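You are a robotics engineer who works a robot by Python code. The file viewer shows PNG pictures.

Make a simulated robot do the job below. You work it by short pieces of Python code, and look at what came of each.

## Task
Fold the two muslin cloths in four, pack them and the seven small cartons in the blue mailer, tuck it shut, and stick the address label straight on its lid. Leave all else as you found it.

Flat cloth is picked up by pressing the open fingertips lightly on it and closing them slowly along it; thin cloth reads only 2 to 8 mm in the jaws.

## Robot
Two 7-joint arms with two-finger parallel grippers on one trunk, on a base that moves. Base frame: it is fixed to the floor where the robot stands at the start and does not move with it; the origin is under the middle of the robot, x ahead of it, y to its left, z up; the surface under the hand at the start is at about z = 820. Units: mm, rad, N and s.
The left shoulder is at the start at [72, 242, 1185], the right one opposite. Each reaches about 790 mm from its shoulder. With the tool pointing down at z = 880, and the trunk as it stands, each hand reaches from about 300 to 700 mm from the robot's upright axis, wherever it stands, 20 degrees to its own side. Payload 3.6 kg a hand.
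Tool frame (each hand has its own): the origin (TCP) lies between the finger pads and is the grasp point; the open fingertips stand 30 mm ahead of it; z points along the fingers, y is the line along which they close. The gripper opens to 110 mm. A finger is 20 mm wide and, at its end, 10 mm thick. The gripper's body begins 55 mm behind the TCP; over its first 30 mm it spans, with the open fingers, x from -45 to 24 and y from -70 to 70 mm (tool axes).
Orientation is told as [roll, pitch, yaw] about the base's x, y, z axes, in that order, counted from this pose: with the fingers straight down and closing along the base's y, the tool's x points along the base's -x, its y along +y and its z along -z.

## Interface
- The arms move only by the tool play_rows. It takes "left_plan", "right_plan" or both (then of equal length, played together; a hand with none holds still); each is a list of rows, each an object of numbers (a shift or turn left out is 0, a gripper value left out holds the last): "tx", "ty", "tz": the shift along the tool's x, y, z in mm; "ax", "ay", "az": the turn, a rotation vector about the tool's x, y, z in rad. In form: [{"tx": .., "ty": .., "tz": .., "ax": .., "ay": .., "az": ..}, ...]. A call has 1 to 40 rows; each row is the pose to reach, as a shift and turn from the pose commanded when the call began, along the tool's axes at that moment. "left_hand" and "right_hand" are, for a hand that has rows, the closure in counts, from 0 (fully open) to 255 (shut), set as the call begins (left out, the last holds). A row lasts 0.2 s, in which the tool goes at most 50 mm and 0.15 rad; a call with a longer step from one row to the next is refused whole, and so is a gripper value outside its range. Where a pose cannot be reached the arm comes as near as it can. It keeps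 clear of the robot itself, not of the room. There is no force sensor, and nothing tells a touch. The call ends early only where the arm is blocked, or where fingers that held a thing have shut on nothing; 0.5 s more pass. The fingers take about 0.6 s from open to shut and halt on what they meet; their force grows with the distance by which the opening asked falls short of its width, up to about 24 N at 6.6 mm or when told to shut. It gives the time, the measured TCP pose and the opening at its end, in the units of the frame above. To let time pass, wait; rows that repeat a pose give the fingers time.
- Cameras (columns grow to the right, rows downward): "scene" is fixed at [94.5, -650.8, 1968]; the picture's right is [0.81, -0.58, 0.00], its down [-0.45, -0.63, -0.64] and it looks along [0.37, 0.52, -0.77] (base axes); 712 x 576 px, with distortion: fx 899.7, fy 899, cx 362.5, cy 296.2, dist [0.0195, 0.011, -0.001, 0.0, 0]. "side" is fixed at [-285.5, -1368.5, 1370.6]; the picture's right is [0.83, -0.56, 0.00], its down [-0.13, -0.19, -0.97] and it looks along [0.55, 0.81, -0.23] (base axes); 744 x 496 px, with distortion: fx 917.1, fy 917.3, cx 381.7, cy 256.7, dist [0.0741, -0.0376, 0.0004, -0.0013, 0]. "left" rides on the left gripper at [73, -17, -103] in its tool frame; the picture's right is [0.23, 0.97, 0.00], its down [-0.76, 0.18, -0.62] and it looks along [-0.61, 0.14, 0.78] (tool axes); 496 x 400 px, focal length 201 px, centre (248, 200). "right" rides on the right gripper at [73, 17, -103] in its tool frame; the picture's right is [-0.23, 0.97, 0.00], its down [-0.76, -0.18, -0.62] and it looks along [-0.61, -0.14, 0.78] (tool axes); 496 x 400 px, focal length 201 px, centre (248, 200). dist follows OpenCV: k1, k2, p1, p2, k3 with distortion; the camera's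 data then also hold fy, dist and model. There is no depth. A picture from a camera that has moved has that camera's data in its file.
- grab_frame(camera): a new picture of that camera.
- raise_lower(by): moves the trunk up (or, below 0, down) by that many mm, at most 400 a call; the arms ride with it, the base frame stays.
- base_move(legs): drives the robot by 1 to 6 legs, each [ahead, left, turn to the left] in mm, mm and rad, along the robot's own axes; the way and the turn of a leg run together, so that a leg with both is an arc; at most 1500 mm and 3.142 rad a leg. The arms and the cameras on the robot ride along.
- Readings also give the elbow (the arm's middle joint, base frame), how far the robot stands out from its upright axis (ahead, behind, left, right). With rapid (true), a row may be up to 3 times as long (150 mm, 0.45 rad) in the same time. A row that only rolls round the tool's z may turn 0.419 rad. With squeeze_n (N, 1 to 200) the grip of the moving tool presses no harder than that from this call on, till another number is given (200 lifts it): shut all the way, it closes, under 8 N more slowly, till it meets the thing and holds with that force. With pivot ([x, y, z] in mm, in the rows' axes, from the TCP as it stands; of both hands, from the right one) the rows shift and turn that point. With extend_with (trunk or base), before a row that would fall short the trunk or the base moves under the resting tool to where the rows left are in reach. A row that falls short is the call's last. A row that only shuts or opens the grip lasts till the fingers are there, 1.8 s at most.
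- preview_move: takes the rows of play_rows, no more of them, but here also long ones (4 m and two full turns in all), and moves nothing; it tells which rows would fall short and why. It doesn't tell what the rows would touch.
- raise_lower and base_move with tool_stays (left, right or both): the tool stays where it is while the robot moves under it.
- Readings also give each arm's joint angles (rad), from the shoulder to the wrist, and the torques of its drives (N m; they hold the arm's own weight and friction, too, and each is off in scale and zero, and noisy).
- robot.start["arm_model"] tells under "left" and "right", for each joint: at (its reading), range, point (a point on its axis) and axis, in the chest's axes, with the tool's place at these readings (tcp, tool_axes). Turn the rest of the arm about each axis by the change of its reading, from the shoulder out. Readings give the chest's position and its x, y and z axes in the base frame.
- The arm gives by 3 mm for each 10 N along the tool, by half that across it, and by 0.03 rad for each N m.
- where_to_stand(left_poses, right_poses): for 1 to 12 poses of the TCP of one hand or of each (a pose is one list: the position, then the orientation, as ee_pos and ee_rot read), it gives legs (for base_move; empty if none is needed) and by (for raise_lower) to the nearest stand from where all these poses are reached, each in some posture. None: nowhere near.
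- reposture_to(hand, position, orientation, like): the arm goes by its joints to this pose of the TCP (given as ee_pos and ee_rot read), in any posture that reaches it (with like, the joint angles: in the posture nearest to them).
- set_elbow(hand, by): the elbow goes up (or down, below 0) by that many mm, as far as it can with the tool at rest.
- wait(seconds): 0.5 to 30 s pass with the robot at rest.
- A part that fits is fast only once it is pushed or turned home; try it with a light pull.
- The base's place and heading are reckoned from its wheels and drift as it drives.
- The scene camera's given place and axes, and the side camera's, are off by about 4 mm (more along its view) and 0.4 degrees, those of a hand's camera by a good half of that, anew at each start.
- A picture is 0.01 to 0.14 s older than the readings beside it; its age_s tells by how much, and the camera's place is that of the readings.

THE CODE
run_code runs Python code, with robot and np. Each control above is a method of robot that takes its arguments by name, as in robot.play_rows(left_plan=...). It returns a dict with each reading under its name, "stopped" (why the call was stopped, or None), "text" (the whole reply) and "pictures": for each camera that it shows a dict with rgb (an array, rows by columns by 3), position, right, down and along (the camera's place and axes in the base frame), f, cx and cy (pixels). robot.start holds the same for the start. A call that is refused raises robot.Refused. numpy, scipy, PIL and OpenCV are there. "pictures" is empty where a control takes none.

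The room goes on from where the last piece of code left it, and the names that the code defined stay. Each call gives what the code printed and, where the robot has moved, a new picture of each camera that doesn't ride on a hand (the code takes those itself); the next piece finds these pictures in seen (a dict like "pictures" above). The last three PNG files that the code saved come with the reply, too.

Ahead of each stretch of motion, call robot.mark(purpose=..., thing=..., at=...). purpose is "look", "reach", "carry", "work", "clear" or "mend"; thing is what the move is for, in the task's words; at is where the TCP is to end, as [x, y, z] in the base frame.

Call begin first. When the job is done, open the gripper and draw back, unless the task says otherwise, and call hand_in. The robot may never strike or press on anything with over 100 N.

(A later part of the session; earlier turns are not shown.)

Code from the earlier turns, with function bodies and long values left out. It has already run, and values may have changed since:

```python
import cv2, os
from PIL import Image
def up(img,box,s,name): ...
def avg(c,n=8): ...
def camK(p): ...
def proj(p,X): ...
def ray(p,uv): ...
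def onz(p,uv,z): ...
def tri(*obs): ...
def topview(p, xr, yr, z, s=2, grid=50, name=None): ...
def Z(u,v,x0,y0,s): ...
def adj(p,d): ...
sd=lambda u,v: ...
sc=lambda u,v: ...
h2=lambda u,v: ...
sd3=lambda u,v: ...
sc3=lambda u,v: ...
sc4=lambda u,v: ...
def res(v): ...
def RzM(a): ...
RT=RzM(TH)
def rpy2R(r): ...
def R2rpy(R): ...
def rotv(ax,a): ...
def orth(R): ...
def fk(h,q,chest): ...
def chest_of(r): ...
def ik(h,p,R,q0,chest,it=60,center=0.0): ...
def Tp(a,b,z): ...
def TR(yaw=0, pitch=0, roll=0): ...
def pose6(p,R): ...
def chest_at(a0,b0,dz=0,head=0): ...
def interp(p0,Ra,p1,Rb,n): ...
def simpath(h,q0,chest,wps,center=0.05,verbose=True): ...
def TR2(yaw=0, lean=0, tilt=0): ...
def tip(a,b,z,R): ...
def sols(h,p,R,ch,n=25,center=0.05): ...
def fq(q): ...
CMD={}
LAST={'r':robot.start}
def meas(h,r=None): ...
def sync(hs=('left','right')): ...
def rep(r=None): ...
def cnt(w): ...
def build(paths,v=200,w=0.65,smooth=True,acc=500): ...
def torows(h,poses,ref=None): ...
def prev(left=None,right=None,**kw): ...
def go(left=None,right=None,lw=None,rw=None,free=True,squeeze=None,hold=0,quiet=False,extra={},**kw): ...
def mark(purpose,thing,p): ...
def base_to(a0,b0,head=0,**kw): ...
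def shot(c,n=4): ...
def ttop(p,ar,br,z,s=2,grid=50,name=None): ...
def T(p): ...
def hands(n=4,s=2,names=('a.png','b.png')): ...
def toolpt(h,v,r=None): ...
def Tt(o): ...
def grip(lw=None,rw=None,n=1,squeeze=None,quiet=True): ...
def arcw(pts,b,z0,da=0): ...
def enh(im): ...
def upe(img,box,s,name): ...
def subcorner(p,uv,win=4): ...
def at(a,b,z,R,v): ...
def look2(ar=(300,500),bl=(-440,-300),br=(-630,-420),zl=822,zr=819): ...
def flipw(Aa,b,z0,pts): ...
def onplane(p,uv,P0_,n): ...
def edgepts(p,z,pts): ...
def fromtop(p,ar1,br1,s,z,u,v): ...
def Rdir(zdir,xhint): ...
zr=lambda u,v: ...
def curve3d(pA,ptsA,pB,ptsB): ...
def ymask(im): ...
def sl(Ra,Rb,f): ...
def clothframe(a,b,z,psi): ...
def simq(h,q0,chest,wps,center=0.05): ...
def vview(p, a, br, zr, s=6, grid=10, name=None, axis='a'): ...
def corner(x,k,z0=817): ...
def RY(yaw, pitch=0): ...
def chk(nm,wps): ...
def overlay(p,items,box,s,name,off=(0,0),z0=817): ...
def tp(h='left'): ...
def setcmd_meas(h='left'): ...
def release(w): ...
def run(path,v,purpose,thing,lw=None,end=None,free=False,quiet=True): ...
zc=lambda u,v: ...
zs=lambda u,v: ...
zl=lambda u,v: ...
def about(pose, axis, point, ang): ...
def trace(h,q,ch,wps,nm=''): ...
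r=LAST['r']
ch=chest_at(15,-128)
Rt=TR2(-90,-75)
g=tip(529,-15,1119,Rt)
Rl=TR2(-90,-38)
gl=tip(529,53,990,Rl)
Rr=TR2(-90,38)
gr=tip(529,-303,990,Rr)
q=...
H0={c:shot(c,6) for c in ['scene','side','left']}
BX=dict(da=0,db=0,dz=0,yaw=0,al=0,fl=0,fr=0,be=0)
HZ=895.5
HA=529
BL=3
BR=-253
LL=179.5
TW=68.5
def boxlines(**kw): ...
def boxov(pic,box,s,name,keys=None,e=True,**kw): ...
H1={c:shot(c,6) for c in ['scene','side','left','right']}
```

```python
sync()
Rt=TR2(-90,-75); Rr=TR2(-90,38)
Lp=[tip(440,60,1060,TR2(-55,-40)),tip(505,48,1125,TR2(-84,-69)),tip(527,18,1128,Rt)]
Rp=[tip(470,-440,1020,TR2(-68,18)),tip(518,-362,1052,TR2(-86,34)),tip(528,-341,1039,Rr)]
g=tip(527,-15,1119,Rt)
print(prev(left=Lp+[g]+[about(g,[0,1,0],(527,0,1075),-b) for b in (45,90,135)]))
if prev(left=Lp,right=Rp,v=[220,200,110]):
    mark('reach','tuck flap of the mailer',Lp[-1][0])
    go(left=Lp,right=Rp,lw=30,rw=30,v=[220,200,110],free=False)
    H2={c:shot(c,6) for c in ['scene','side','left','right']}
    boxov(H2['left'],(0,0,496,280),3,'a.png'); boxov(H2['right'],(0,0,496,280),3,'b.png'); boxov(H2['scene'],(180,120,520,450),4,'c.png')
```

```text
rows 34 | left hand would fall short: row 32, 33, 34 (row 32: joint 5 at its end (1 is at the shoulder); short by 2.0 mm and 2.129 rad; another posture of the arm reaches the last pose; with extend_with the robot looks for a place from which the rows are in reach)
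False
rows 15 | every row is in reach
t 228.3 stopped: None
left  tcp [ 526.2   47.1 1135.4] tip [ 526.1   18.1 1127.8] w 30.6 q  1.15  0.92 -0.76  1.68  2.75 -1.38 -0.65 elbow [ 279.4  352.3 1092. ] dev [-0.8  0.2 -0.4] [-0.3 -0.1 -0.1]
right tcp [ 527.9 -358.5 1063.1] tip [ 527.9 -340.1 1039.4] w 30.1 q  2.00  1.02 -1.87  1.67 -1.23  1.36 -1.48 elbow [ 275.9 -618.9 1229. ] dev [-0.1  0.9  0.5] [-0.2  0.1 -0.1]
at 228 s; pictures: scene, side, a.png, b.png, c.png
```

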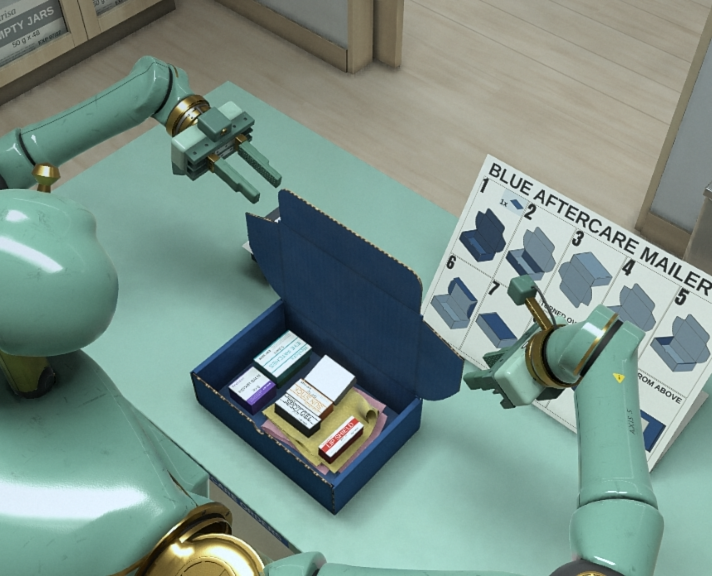

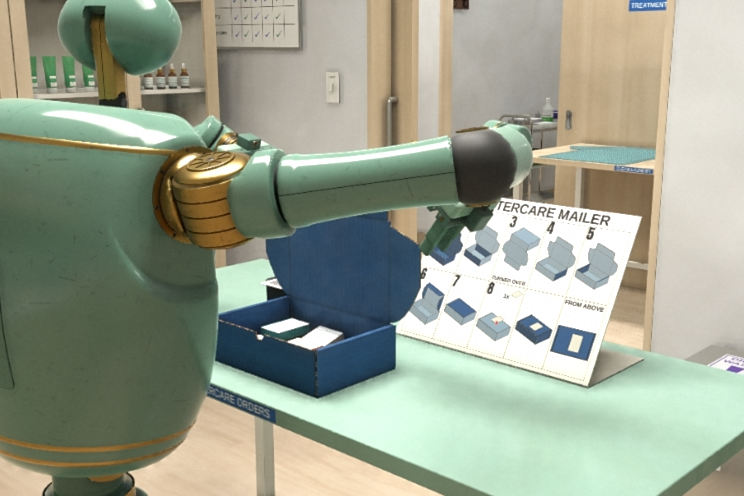

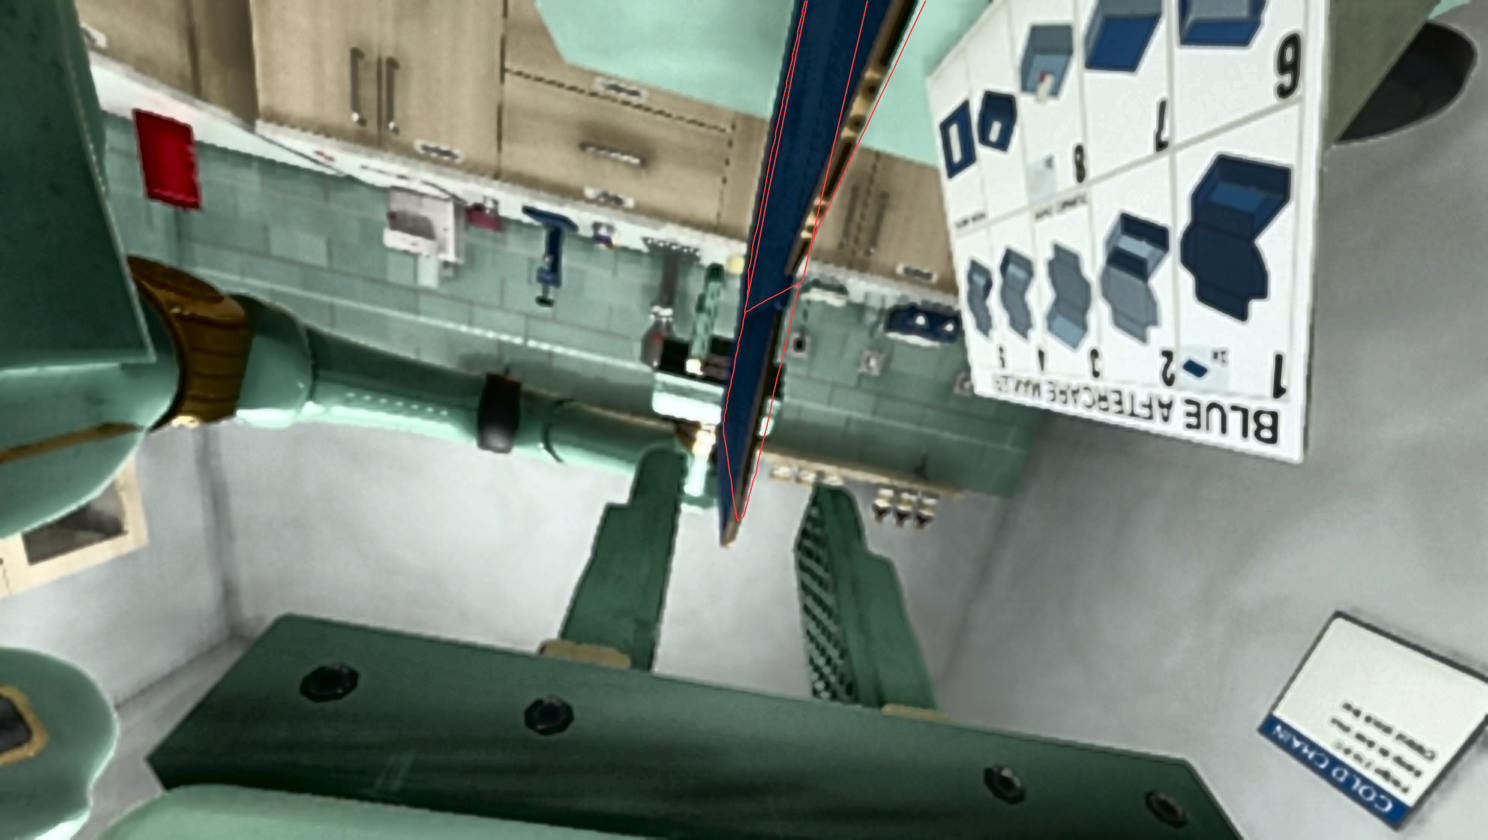

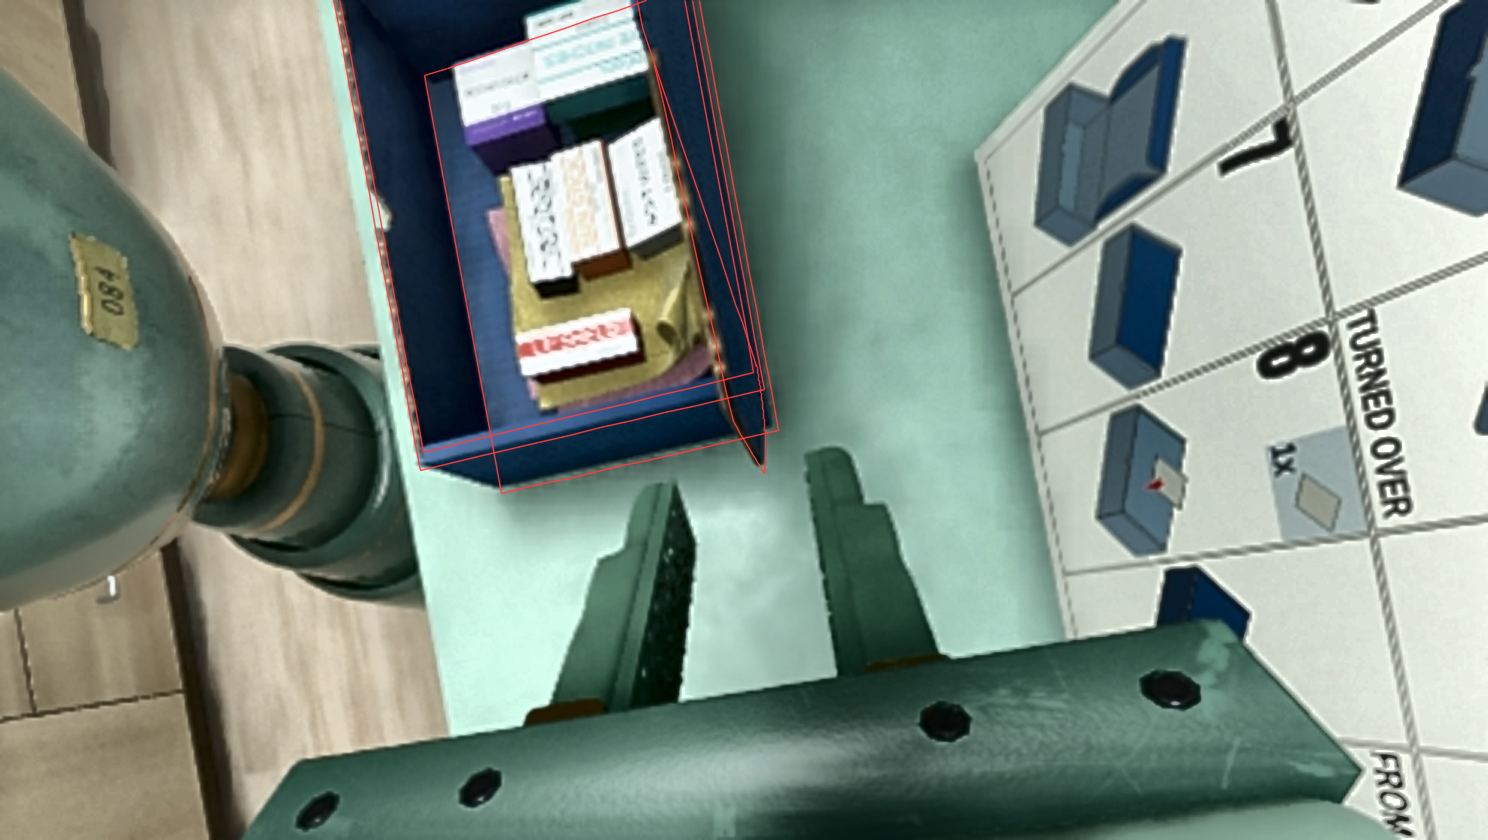

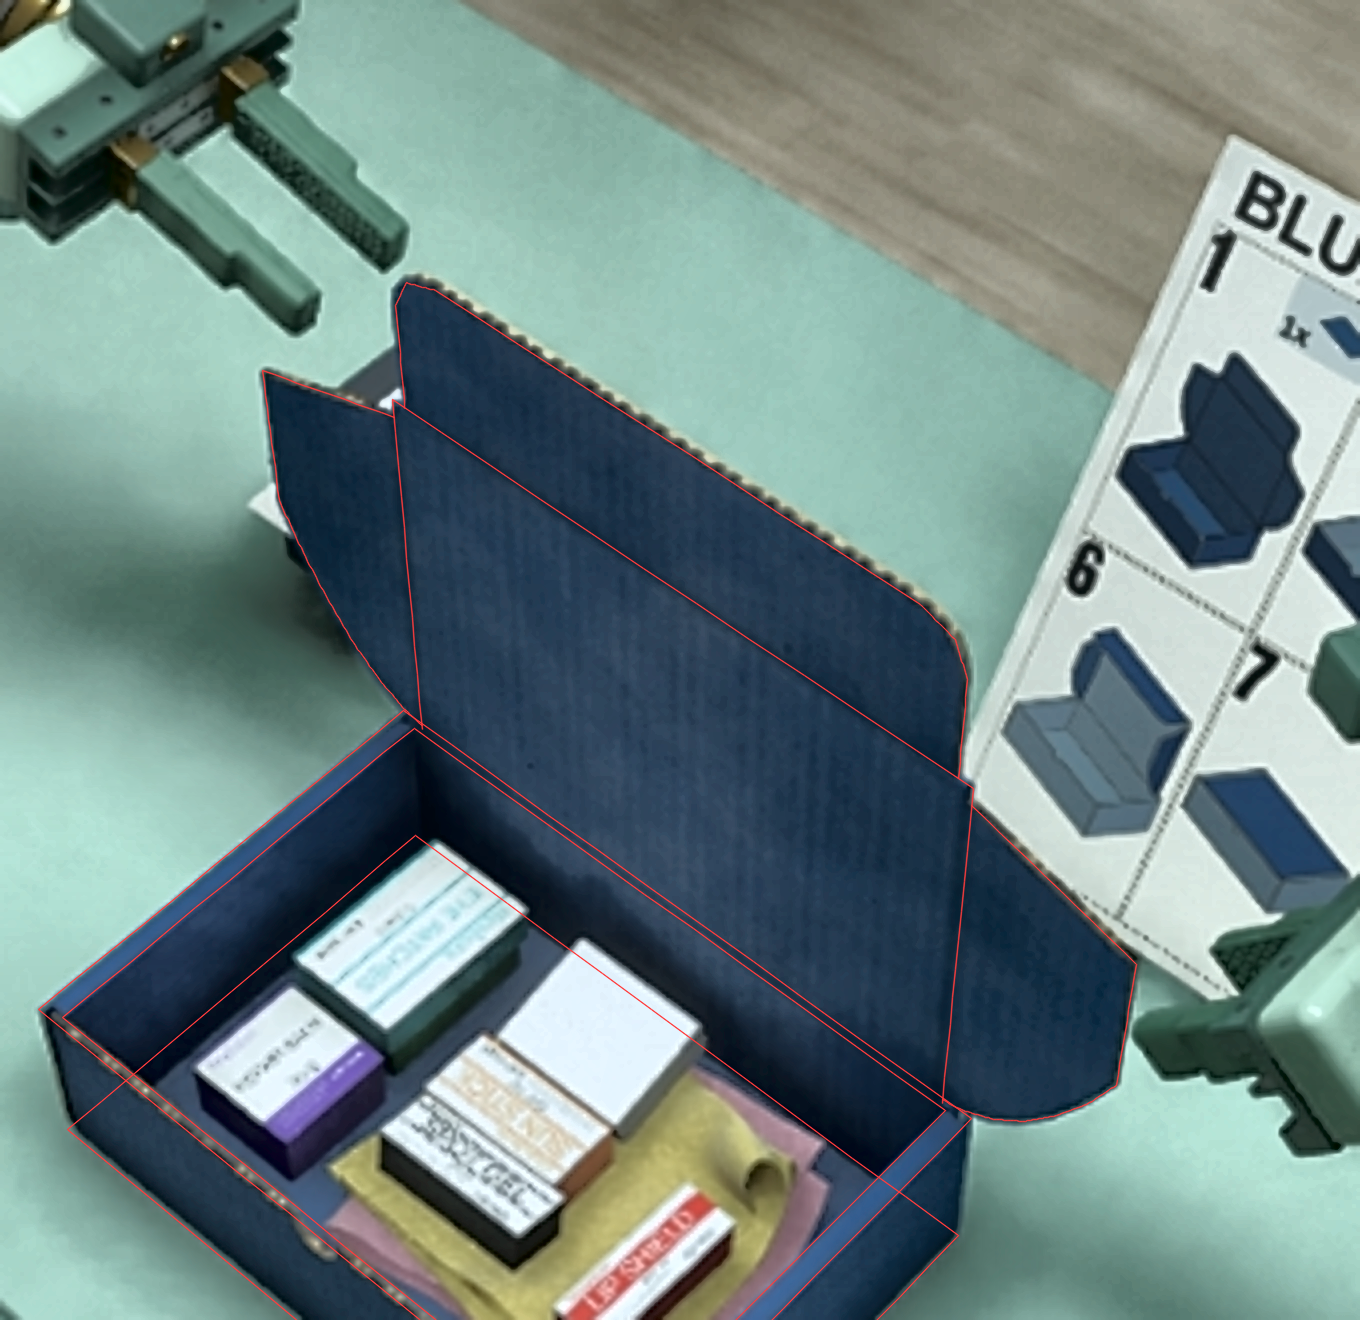

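```python
def fingerov(pic,h,box,s,name,im=None):
    x0,y0,x1,y1=box
    if im is None: im=upe(pic['rgb'],box,s,name).copy()
    p,R=meas(h); w=LAST['r'][h+'_gripper_width']
    for sg in (-1,1):
        y0_,y1_=sg*w/2,sg*(w/2+10)
        P=[(-10,y0_,30),(10,y0_,30),(10,y1_,30),(-10,y1_,30),(-10,y0_,30),(-10,y0_,-55),(10,y0_,-55),(10,y0_,30)]
        uv=proj(pic,np.array(P)@R.T+p); q=((uv-[x0,y0]+.5)*s-.5)
        for a_,b_ in zip(q[:-1],q[1:]): cv2.line(im,tuple(int(round(v)) for v in a_),tuple(int(round(v)) for v in b_),(255,255,0),1,cv2.LINE_AA)
    Image.fromarray(im).save(name); return im
i1=fingerov(H2['scene'],'left',(200,125,300,225),9,'a.png'); i2=fingerov(H2['scene'],'right',(440,325,540,425),9,'a.png'); Image.fromarray(np.hstack([i1,i2])).save('a.png')
i1=boxov(H2['left'],(215,40,315,200),7,'b.png',da=-2.5,dz=2); i2=boxov(H2['left'],(215,40,315,200),7,'b.png',da=-2.5,db=3,dz=0); Image.fromarray(np.hstack([i1,i2])).save('b.png')
g=tip(527,-15,1119,Rt)
for top in (110,120,130,140):
    prev(left=[g]+[about(g,[0,1,0],(527,0,1075),-b) for b in np.linspace(0,top,8)[1:]])
```

```text
rows 17 | every row is in reach
rows 19 | every row is in reach
rows 20 | every row is in reach
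rows 22 | every row is in reach
at 228 s; pictures: scene, side, a.png, b.png
```

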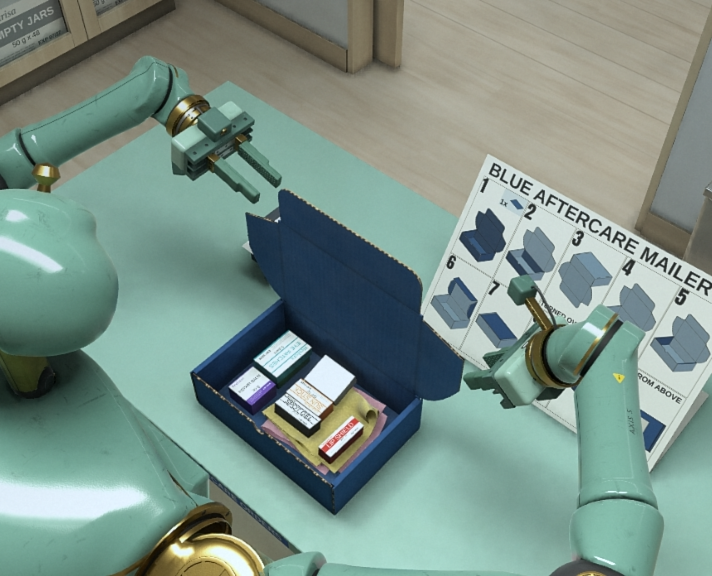

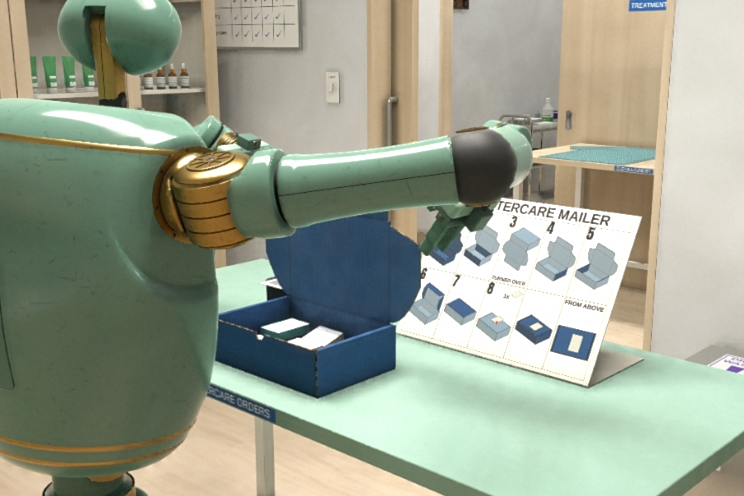

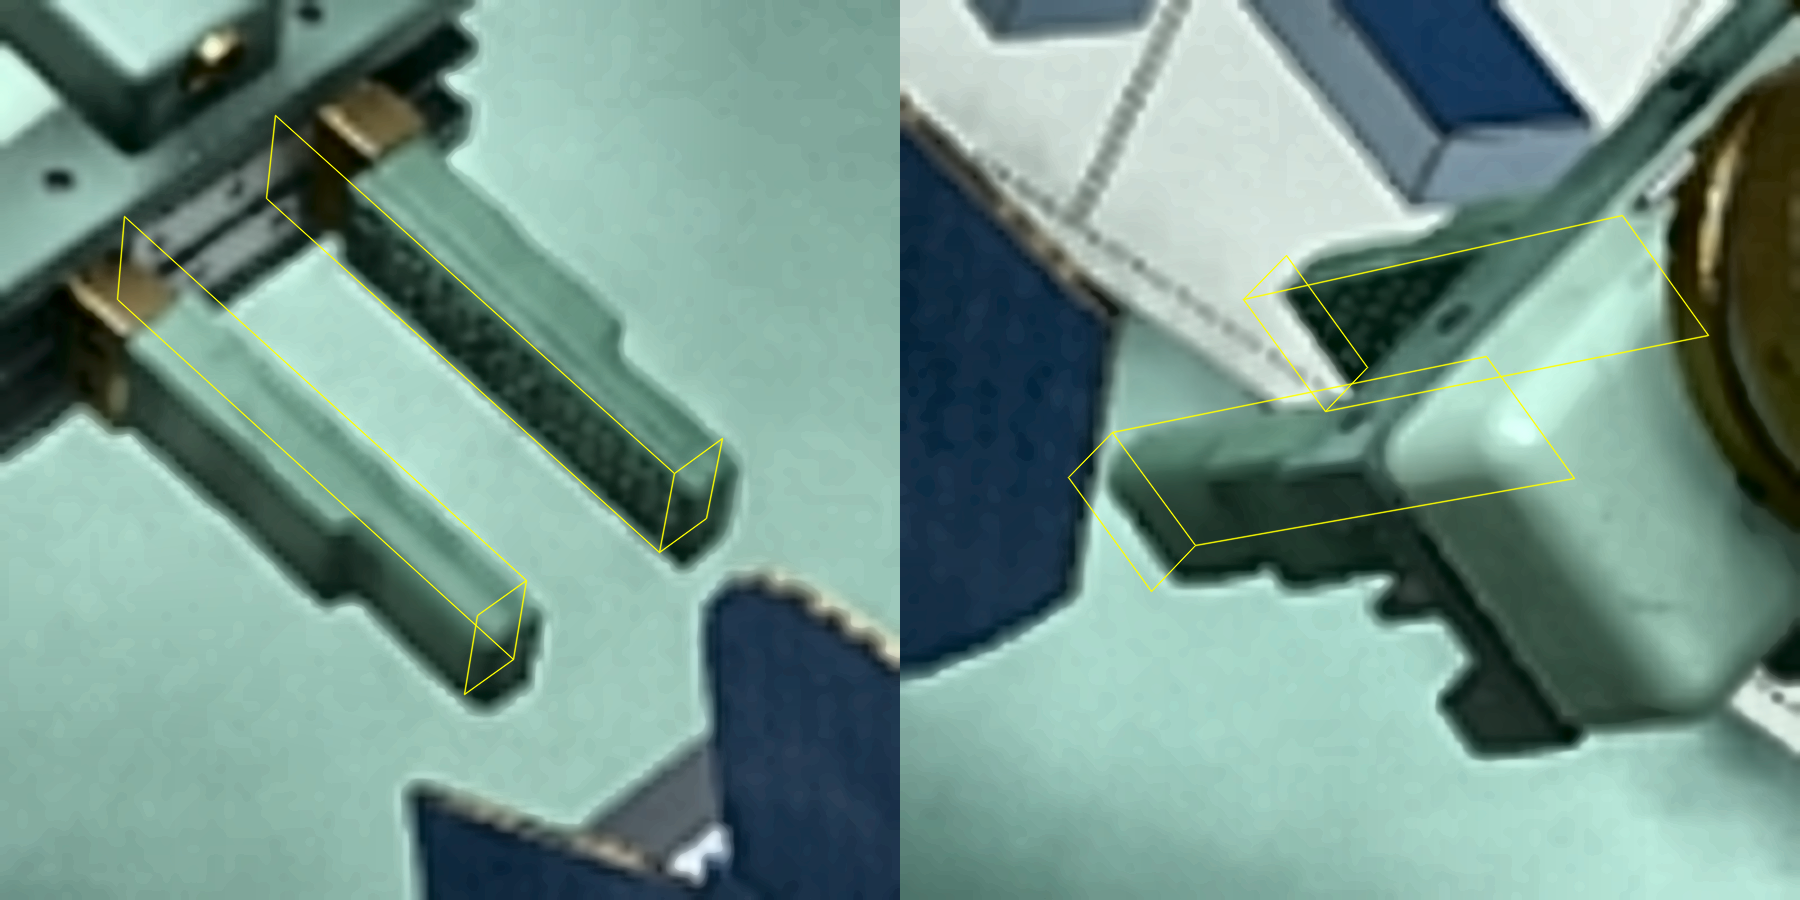

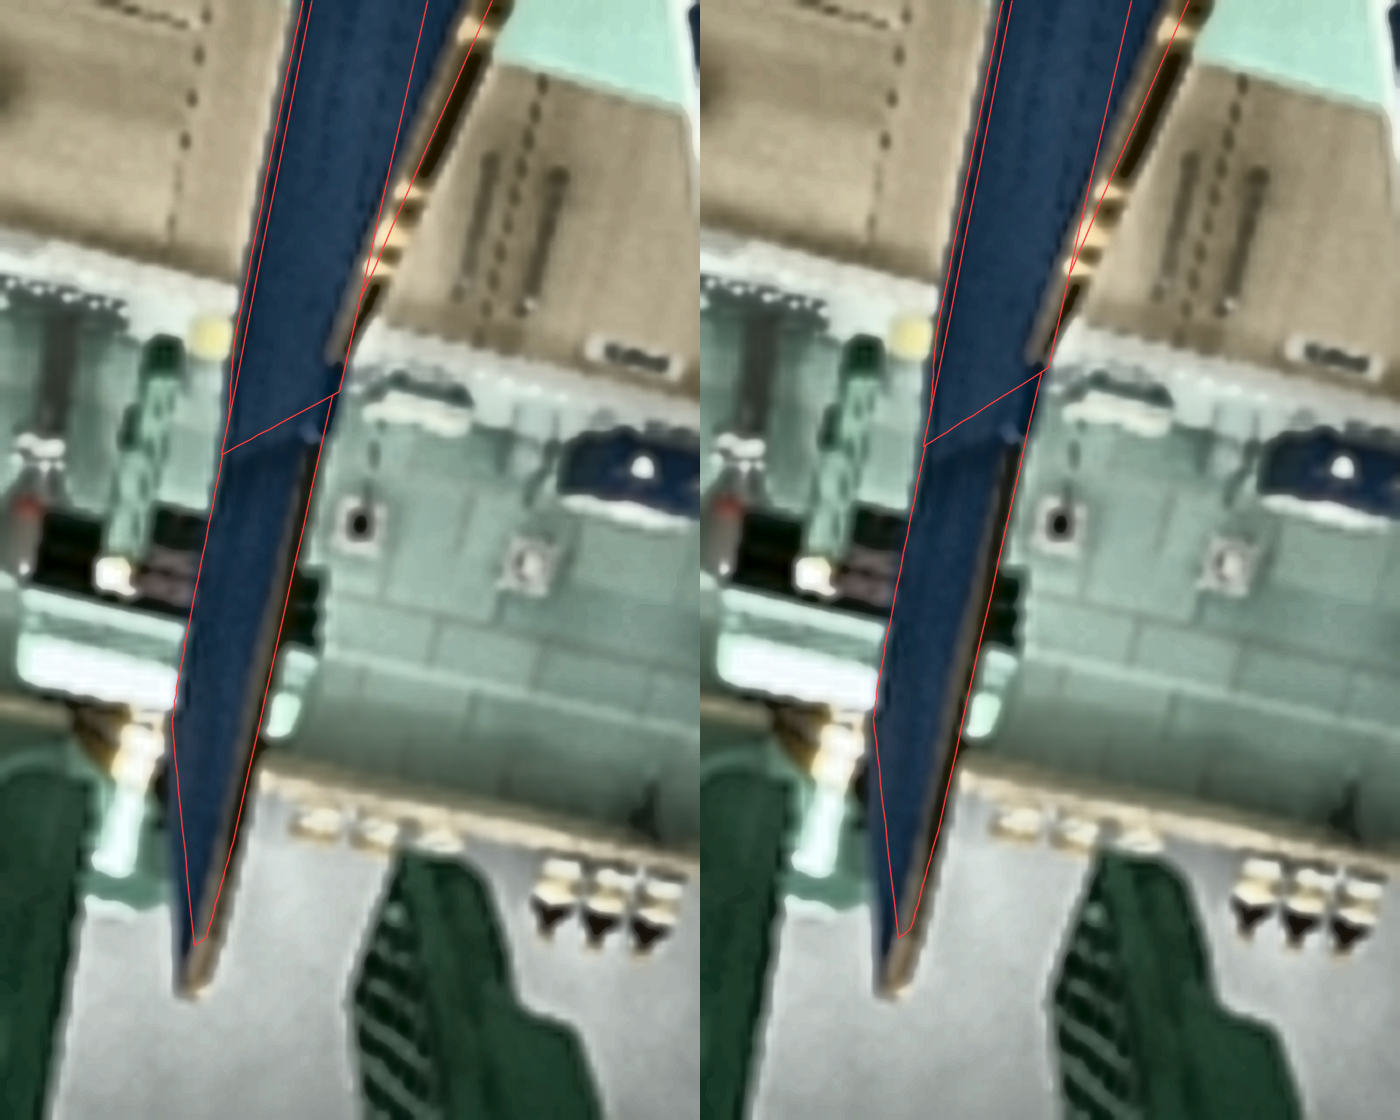

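```python
CR=(526,0,1079.5)
g=tip(526.3,-15,1124,Rt)
go(left=[g],v=70,free=False,quiet=True)
grip(lw=0,n=2,squeeze=15); rep()
roll=[about(g,[0,1,0],CR,-b) for b in np.linspace(0,105,8)[1:]]
if LAST['r']['left_gripper_width']<6 and prev(left=roll):
    mark('work','tuck flap of the mailer',roll[-1][0])
    go(left=roll,v=100,w=0.65,free=False)
    print(LAST['r']['left_joint torques'])
    H3={c:shot(c,4) for c in ['scene','side','left','right']}
    boxov(H3['left'],(0,0,496,280),3,'a.png',be=105,da=-3,dz=4); boxov(H3['right'],(0,0,496,280),3,'b.png',be=105); boxov(H3['scene'],(180,120,520,530),3.4,'c.png',be=105)
```

```text
t 230.7 w 2.0 30.1 None
t 230.7 stopped: None
left  tcp [ 525.7   13.9 1132.5] tip [ 525.8  -15.1 1124.8] w 2.0 q  1.16  0.86 -0.78  1.72  2.65 -1.30 -0.62 elbow [ 292.  340. 1086.] dev [-0.6 -0.1  0.7] [-0.1 -0.2  0.1]
right tcp [ 527.5 -359.1 1063.1] tip [ 527.5 -340.7 1039.4] w 30.1 q  2.00  1.02 -1.87  1.67 -1.23  1.36 -1.48 elbow [ 275.9 -618.9 1229. ] dev [-0.5  0.4  0.5] [-0.2  0.1 -0.1]
rows 16 | every row is in reach
t 234.2 stopped: None
left  tcp [ 473.8   15.3 1068.4] tip [ 481.3  -13.6 1070.7] w 2.2 q  0.35  0.56 -0.11  2.03  2.28 -1.16 -2.50 elbow [177.3 279.3 930.1] dev [-1.7  1.3  2.1] [-0.5 -0.3 -0. ]
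right tcp [ 527.  -358.7 1063.3] tip [ 527.  -340.4 1039.6] w 30.1 q  2.00  1.02 -1.87  1.67 -1.23  1.35 -1.48 elbow [ 275.9 -618.8 1230.1] dev [-1.   0.7  0.7] [-0.2  0.  -0.1]
[6.83, 4.81, 2.35, 2.6, -0.08, -0.15, 0.02]
at 234 s; pictures: scene, side, a.png, b.png, c.png
```

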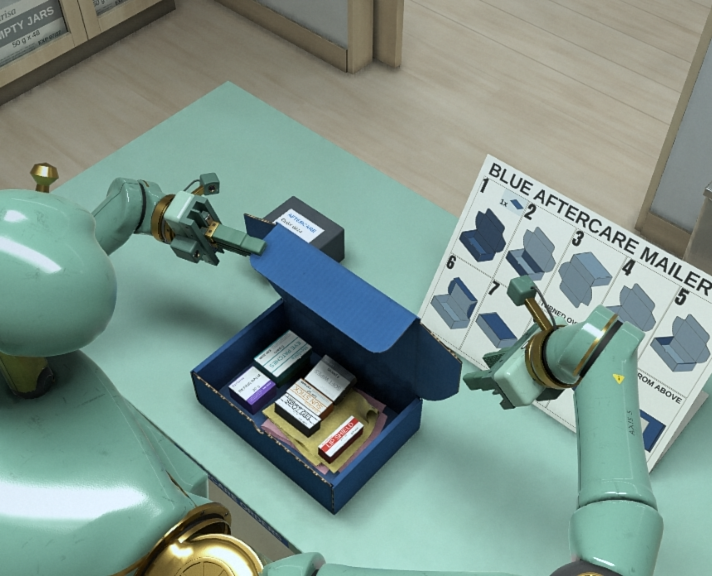

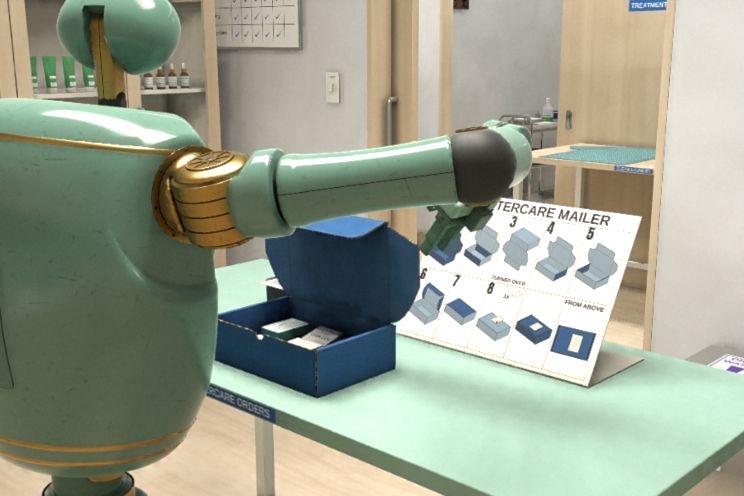

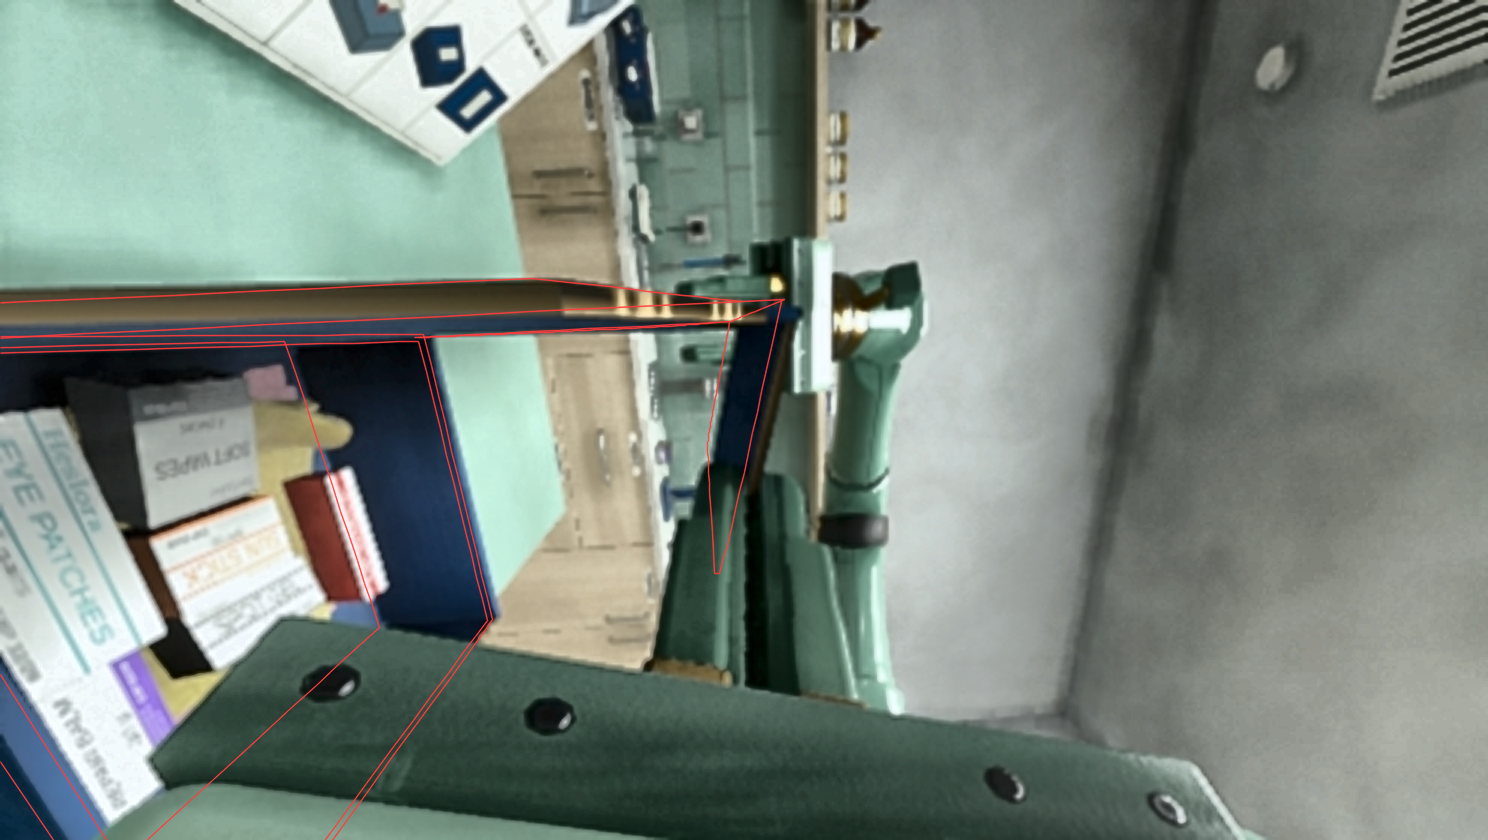

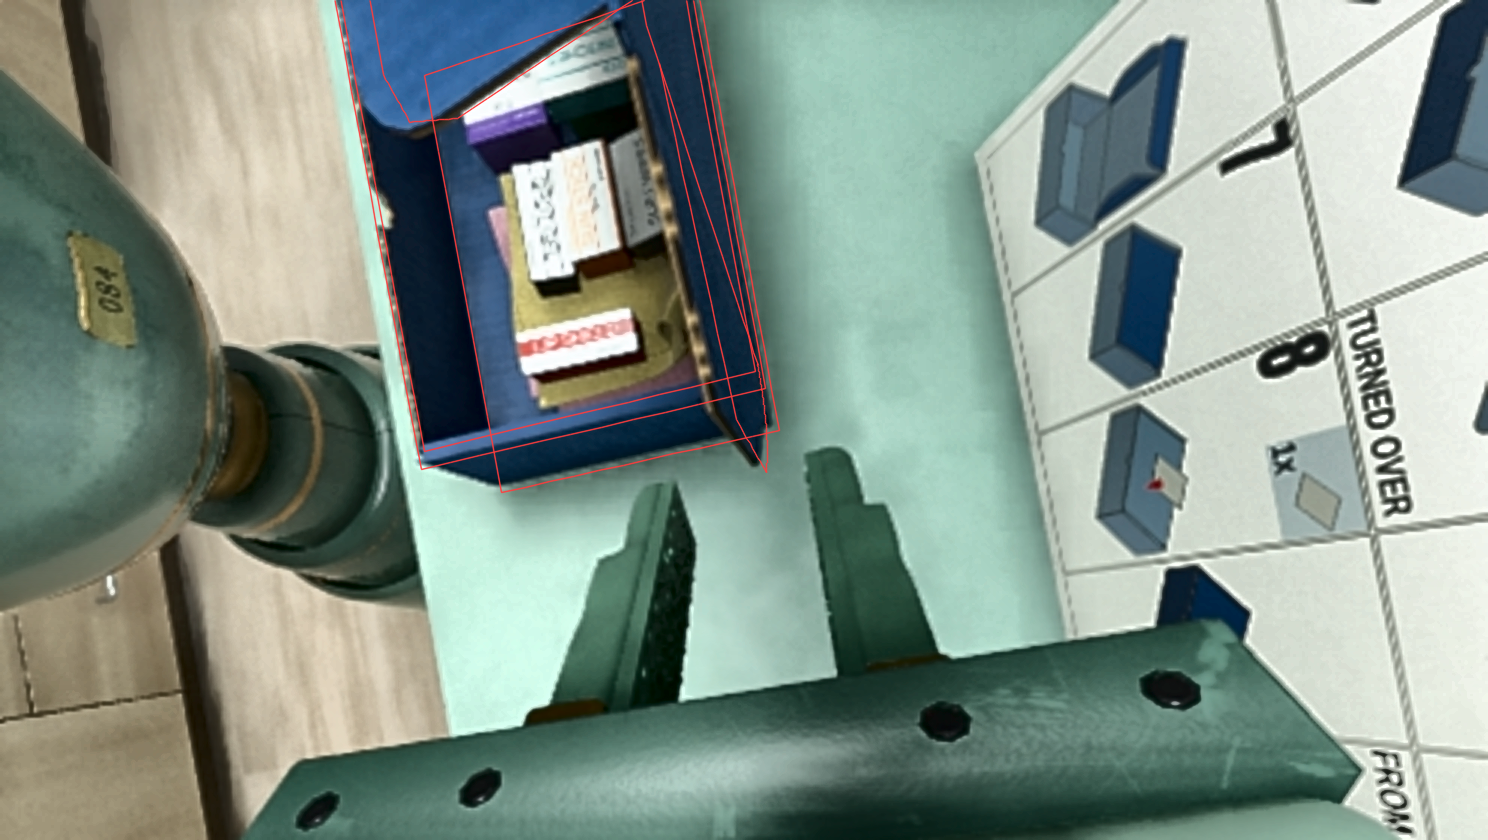

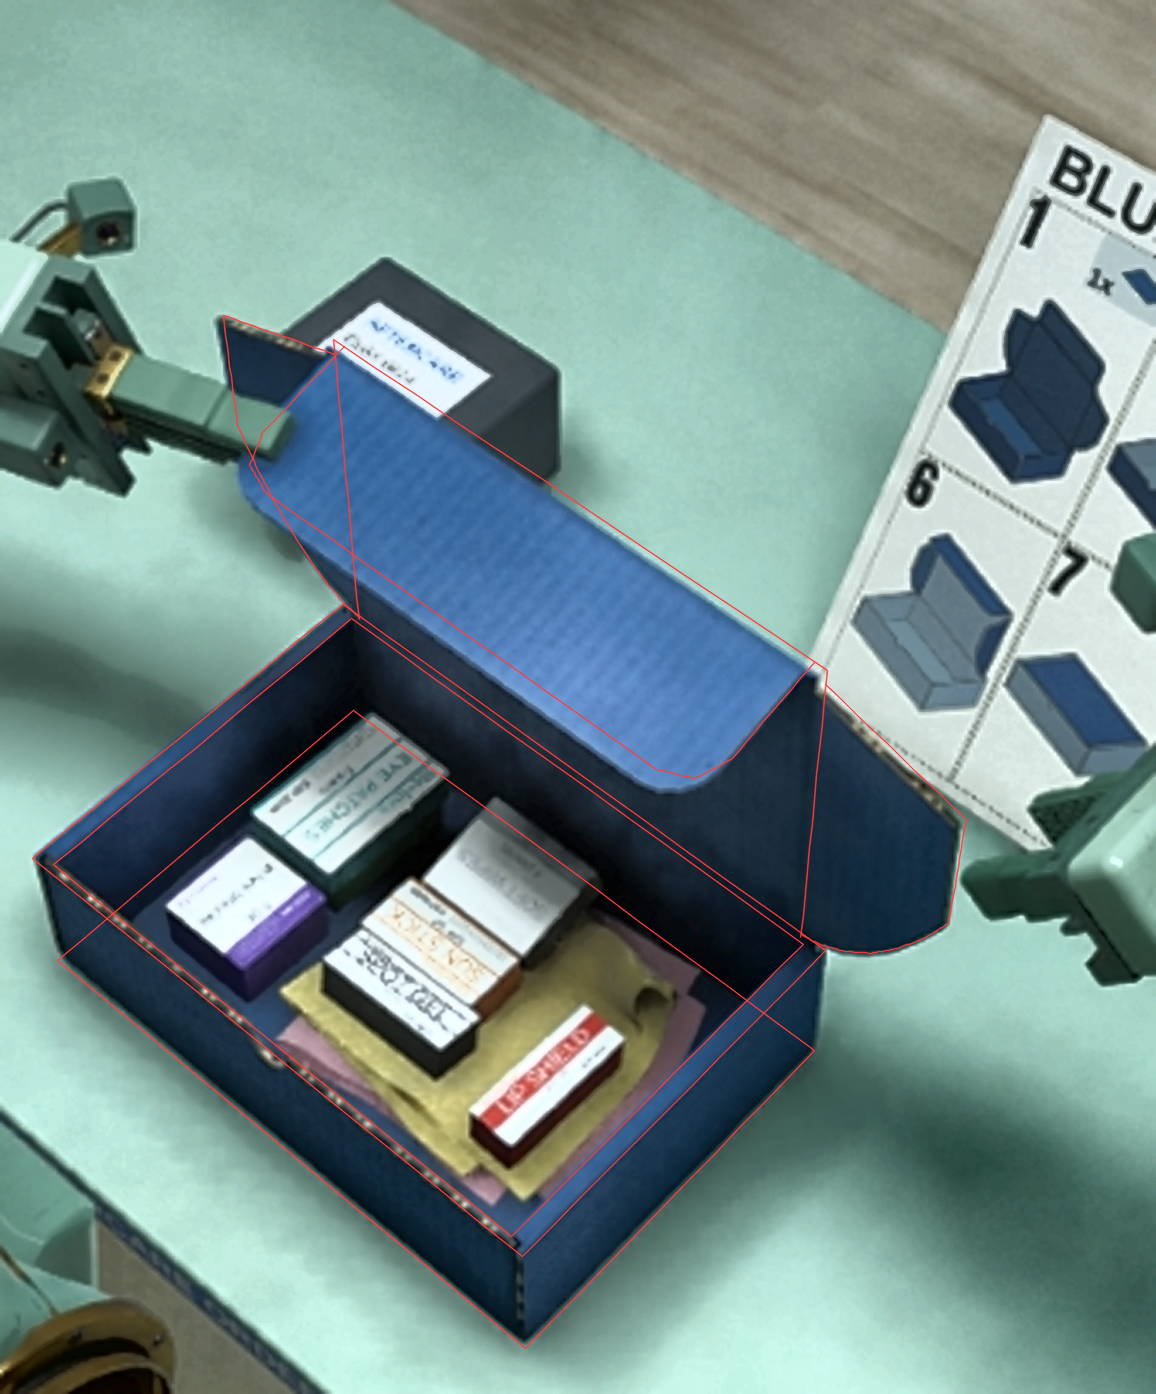

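```python
mark('clear','tuck flap of the mailer',CMD['left'][0])
grip(lw=64,n=2); rep()
H4={c:shot(c,4) for c in ['scene','side','left','right']}
boxov(H4['left'],(0,0,496,280),3,'a.png',be=90,da=-3,dz=6); boxov(H4['side'],(240,190,440,400),6,'b.png',be=90); boxov(H4['scene'],(180,120,520,530),3.4,'c.png',be=90);
```

```text
t 235.2 w 64.0 30.1 None
t 235.2 stopped: None
left  tcp [ 474.6   14.8 1066.6] tip [ 482.1  -14.2 1068.6] w 64.0 q  0.35  0.56 -0.12  2.04  2.27 -1.16 -2.49 elbow [178.7 280.1 931.1] dev [-0.8  0.8  0.3] [ 0.   0.2 -0.1]
right tcp [ 527.4 -359.  1063.1] tip [ 527.4 -340.6 1039.4] w 30.1 q  2.00  1.02 -1.87  1.67 -1.23  1.36 -1.48 elbow [ 275.9 -618.8 1230.1] dev [-0.6  0.4  0.5] [-0.2  0.  -0.1]
at 235 s; pictures: scene, side, a.png, b.png, c.png
```

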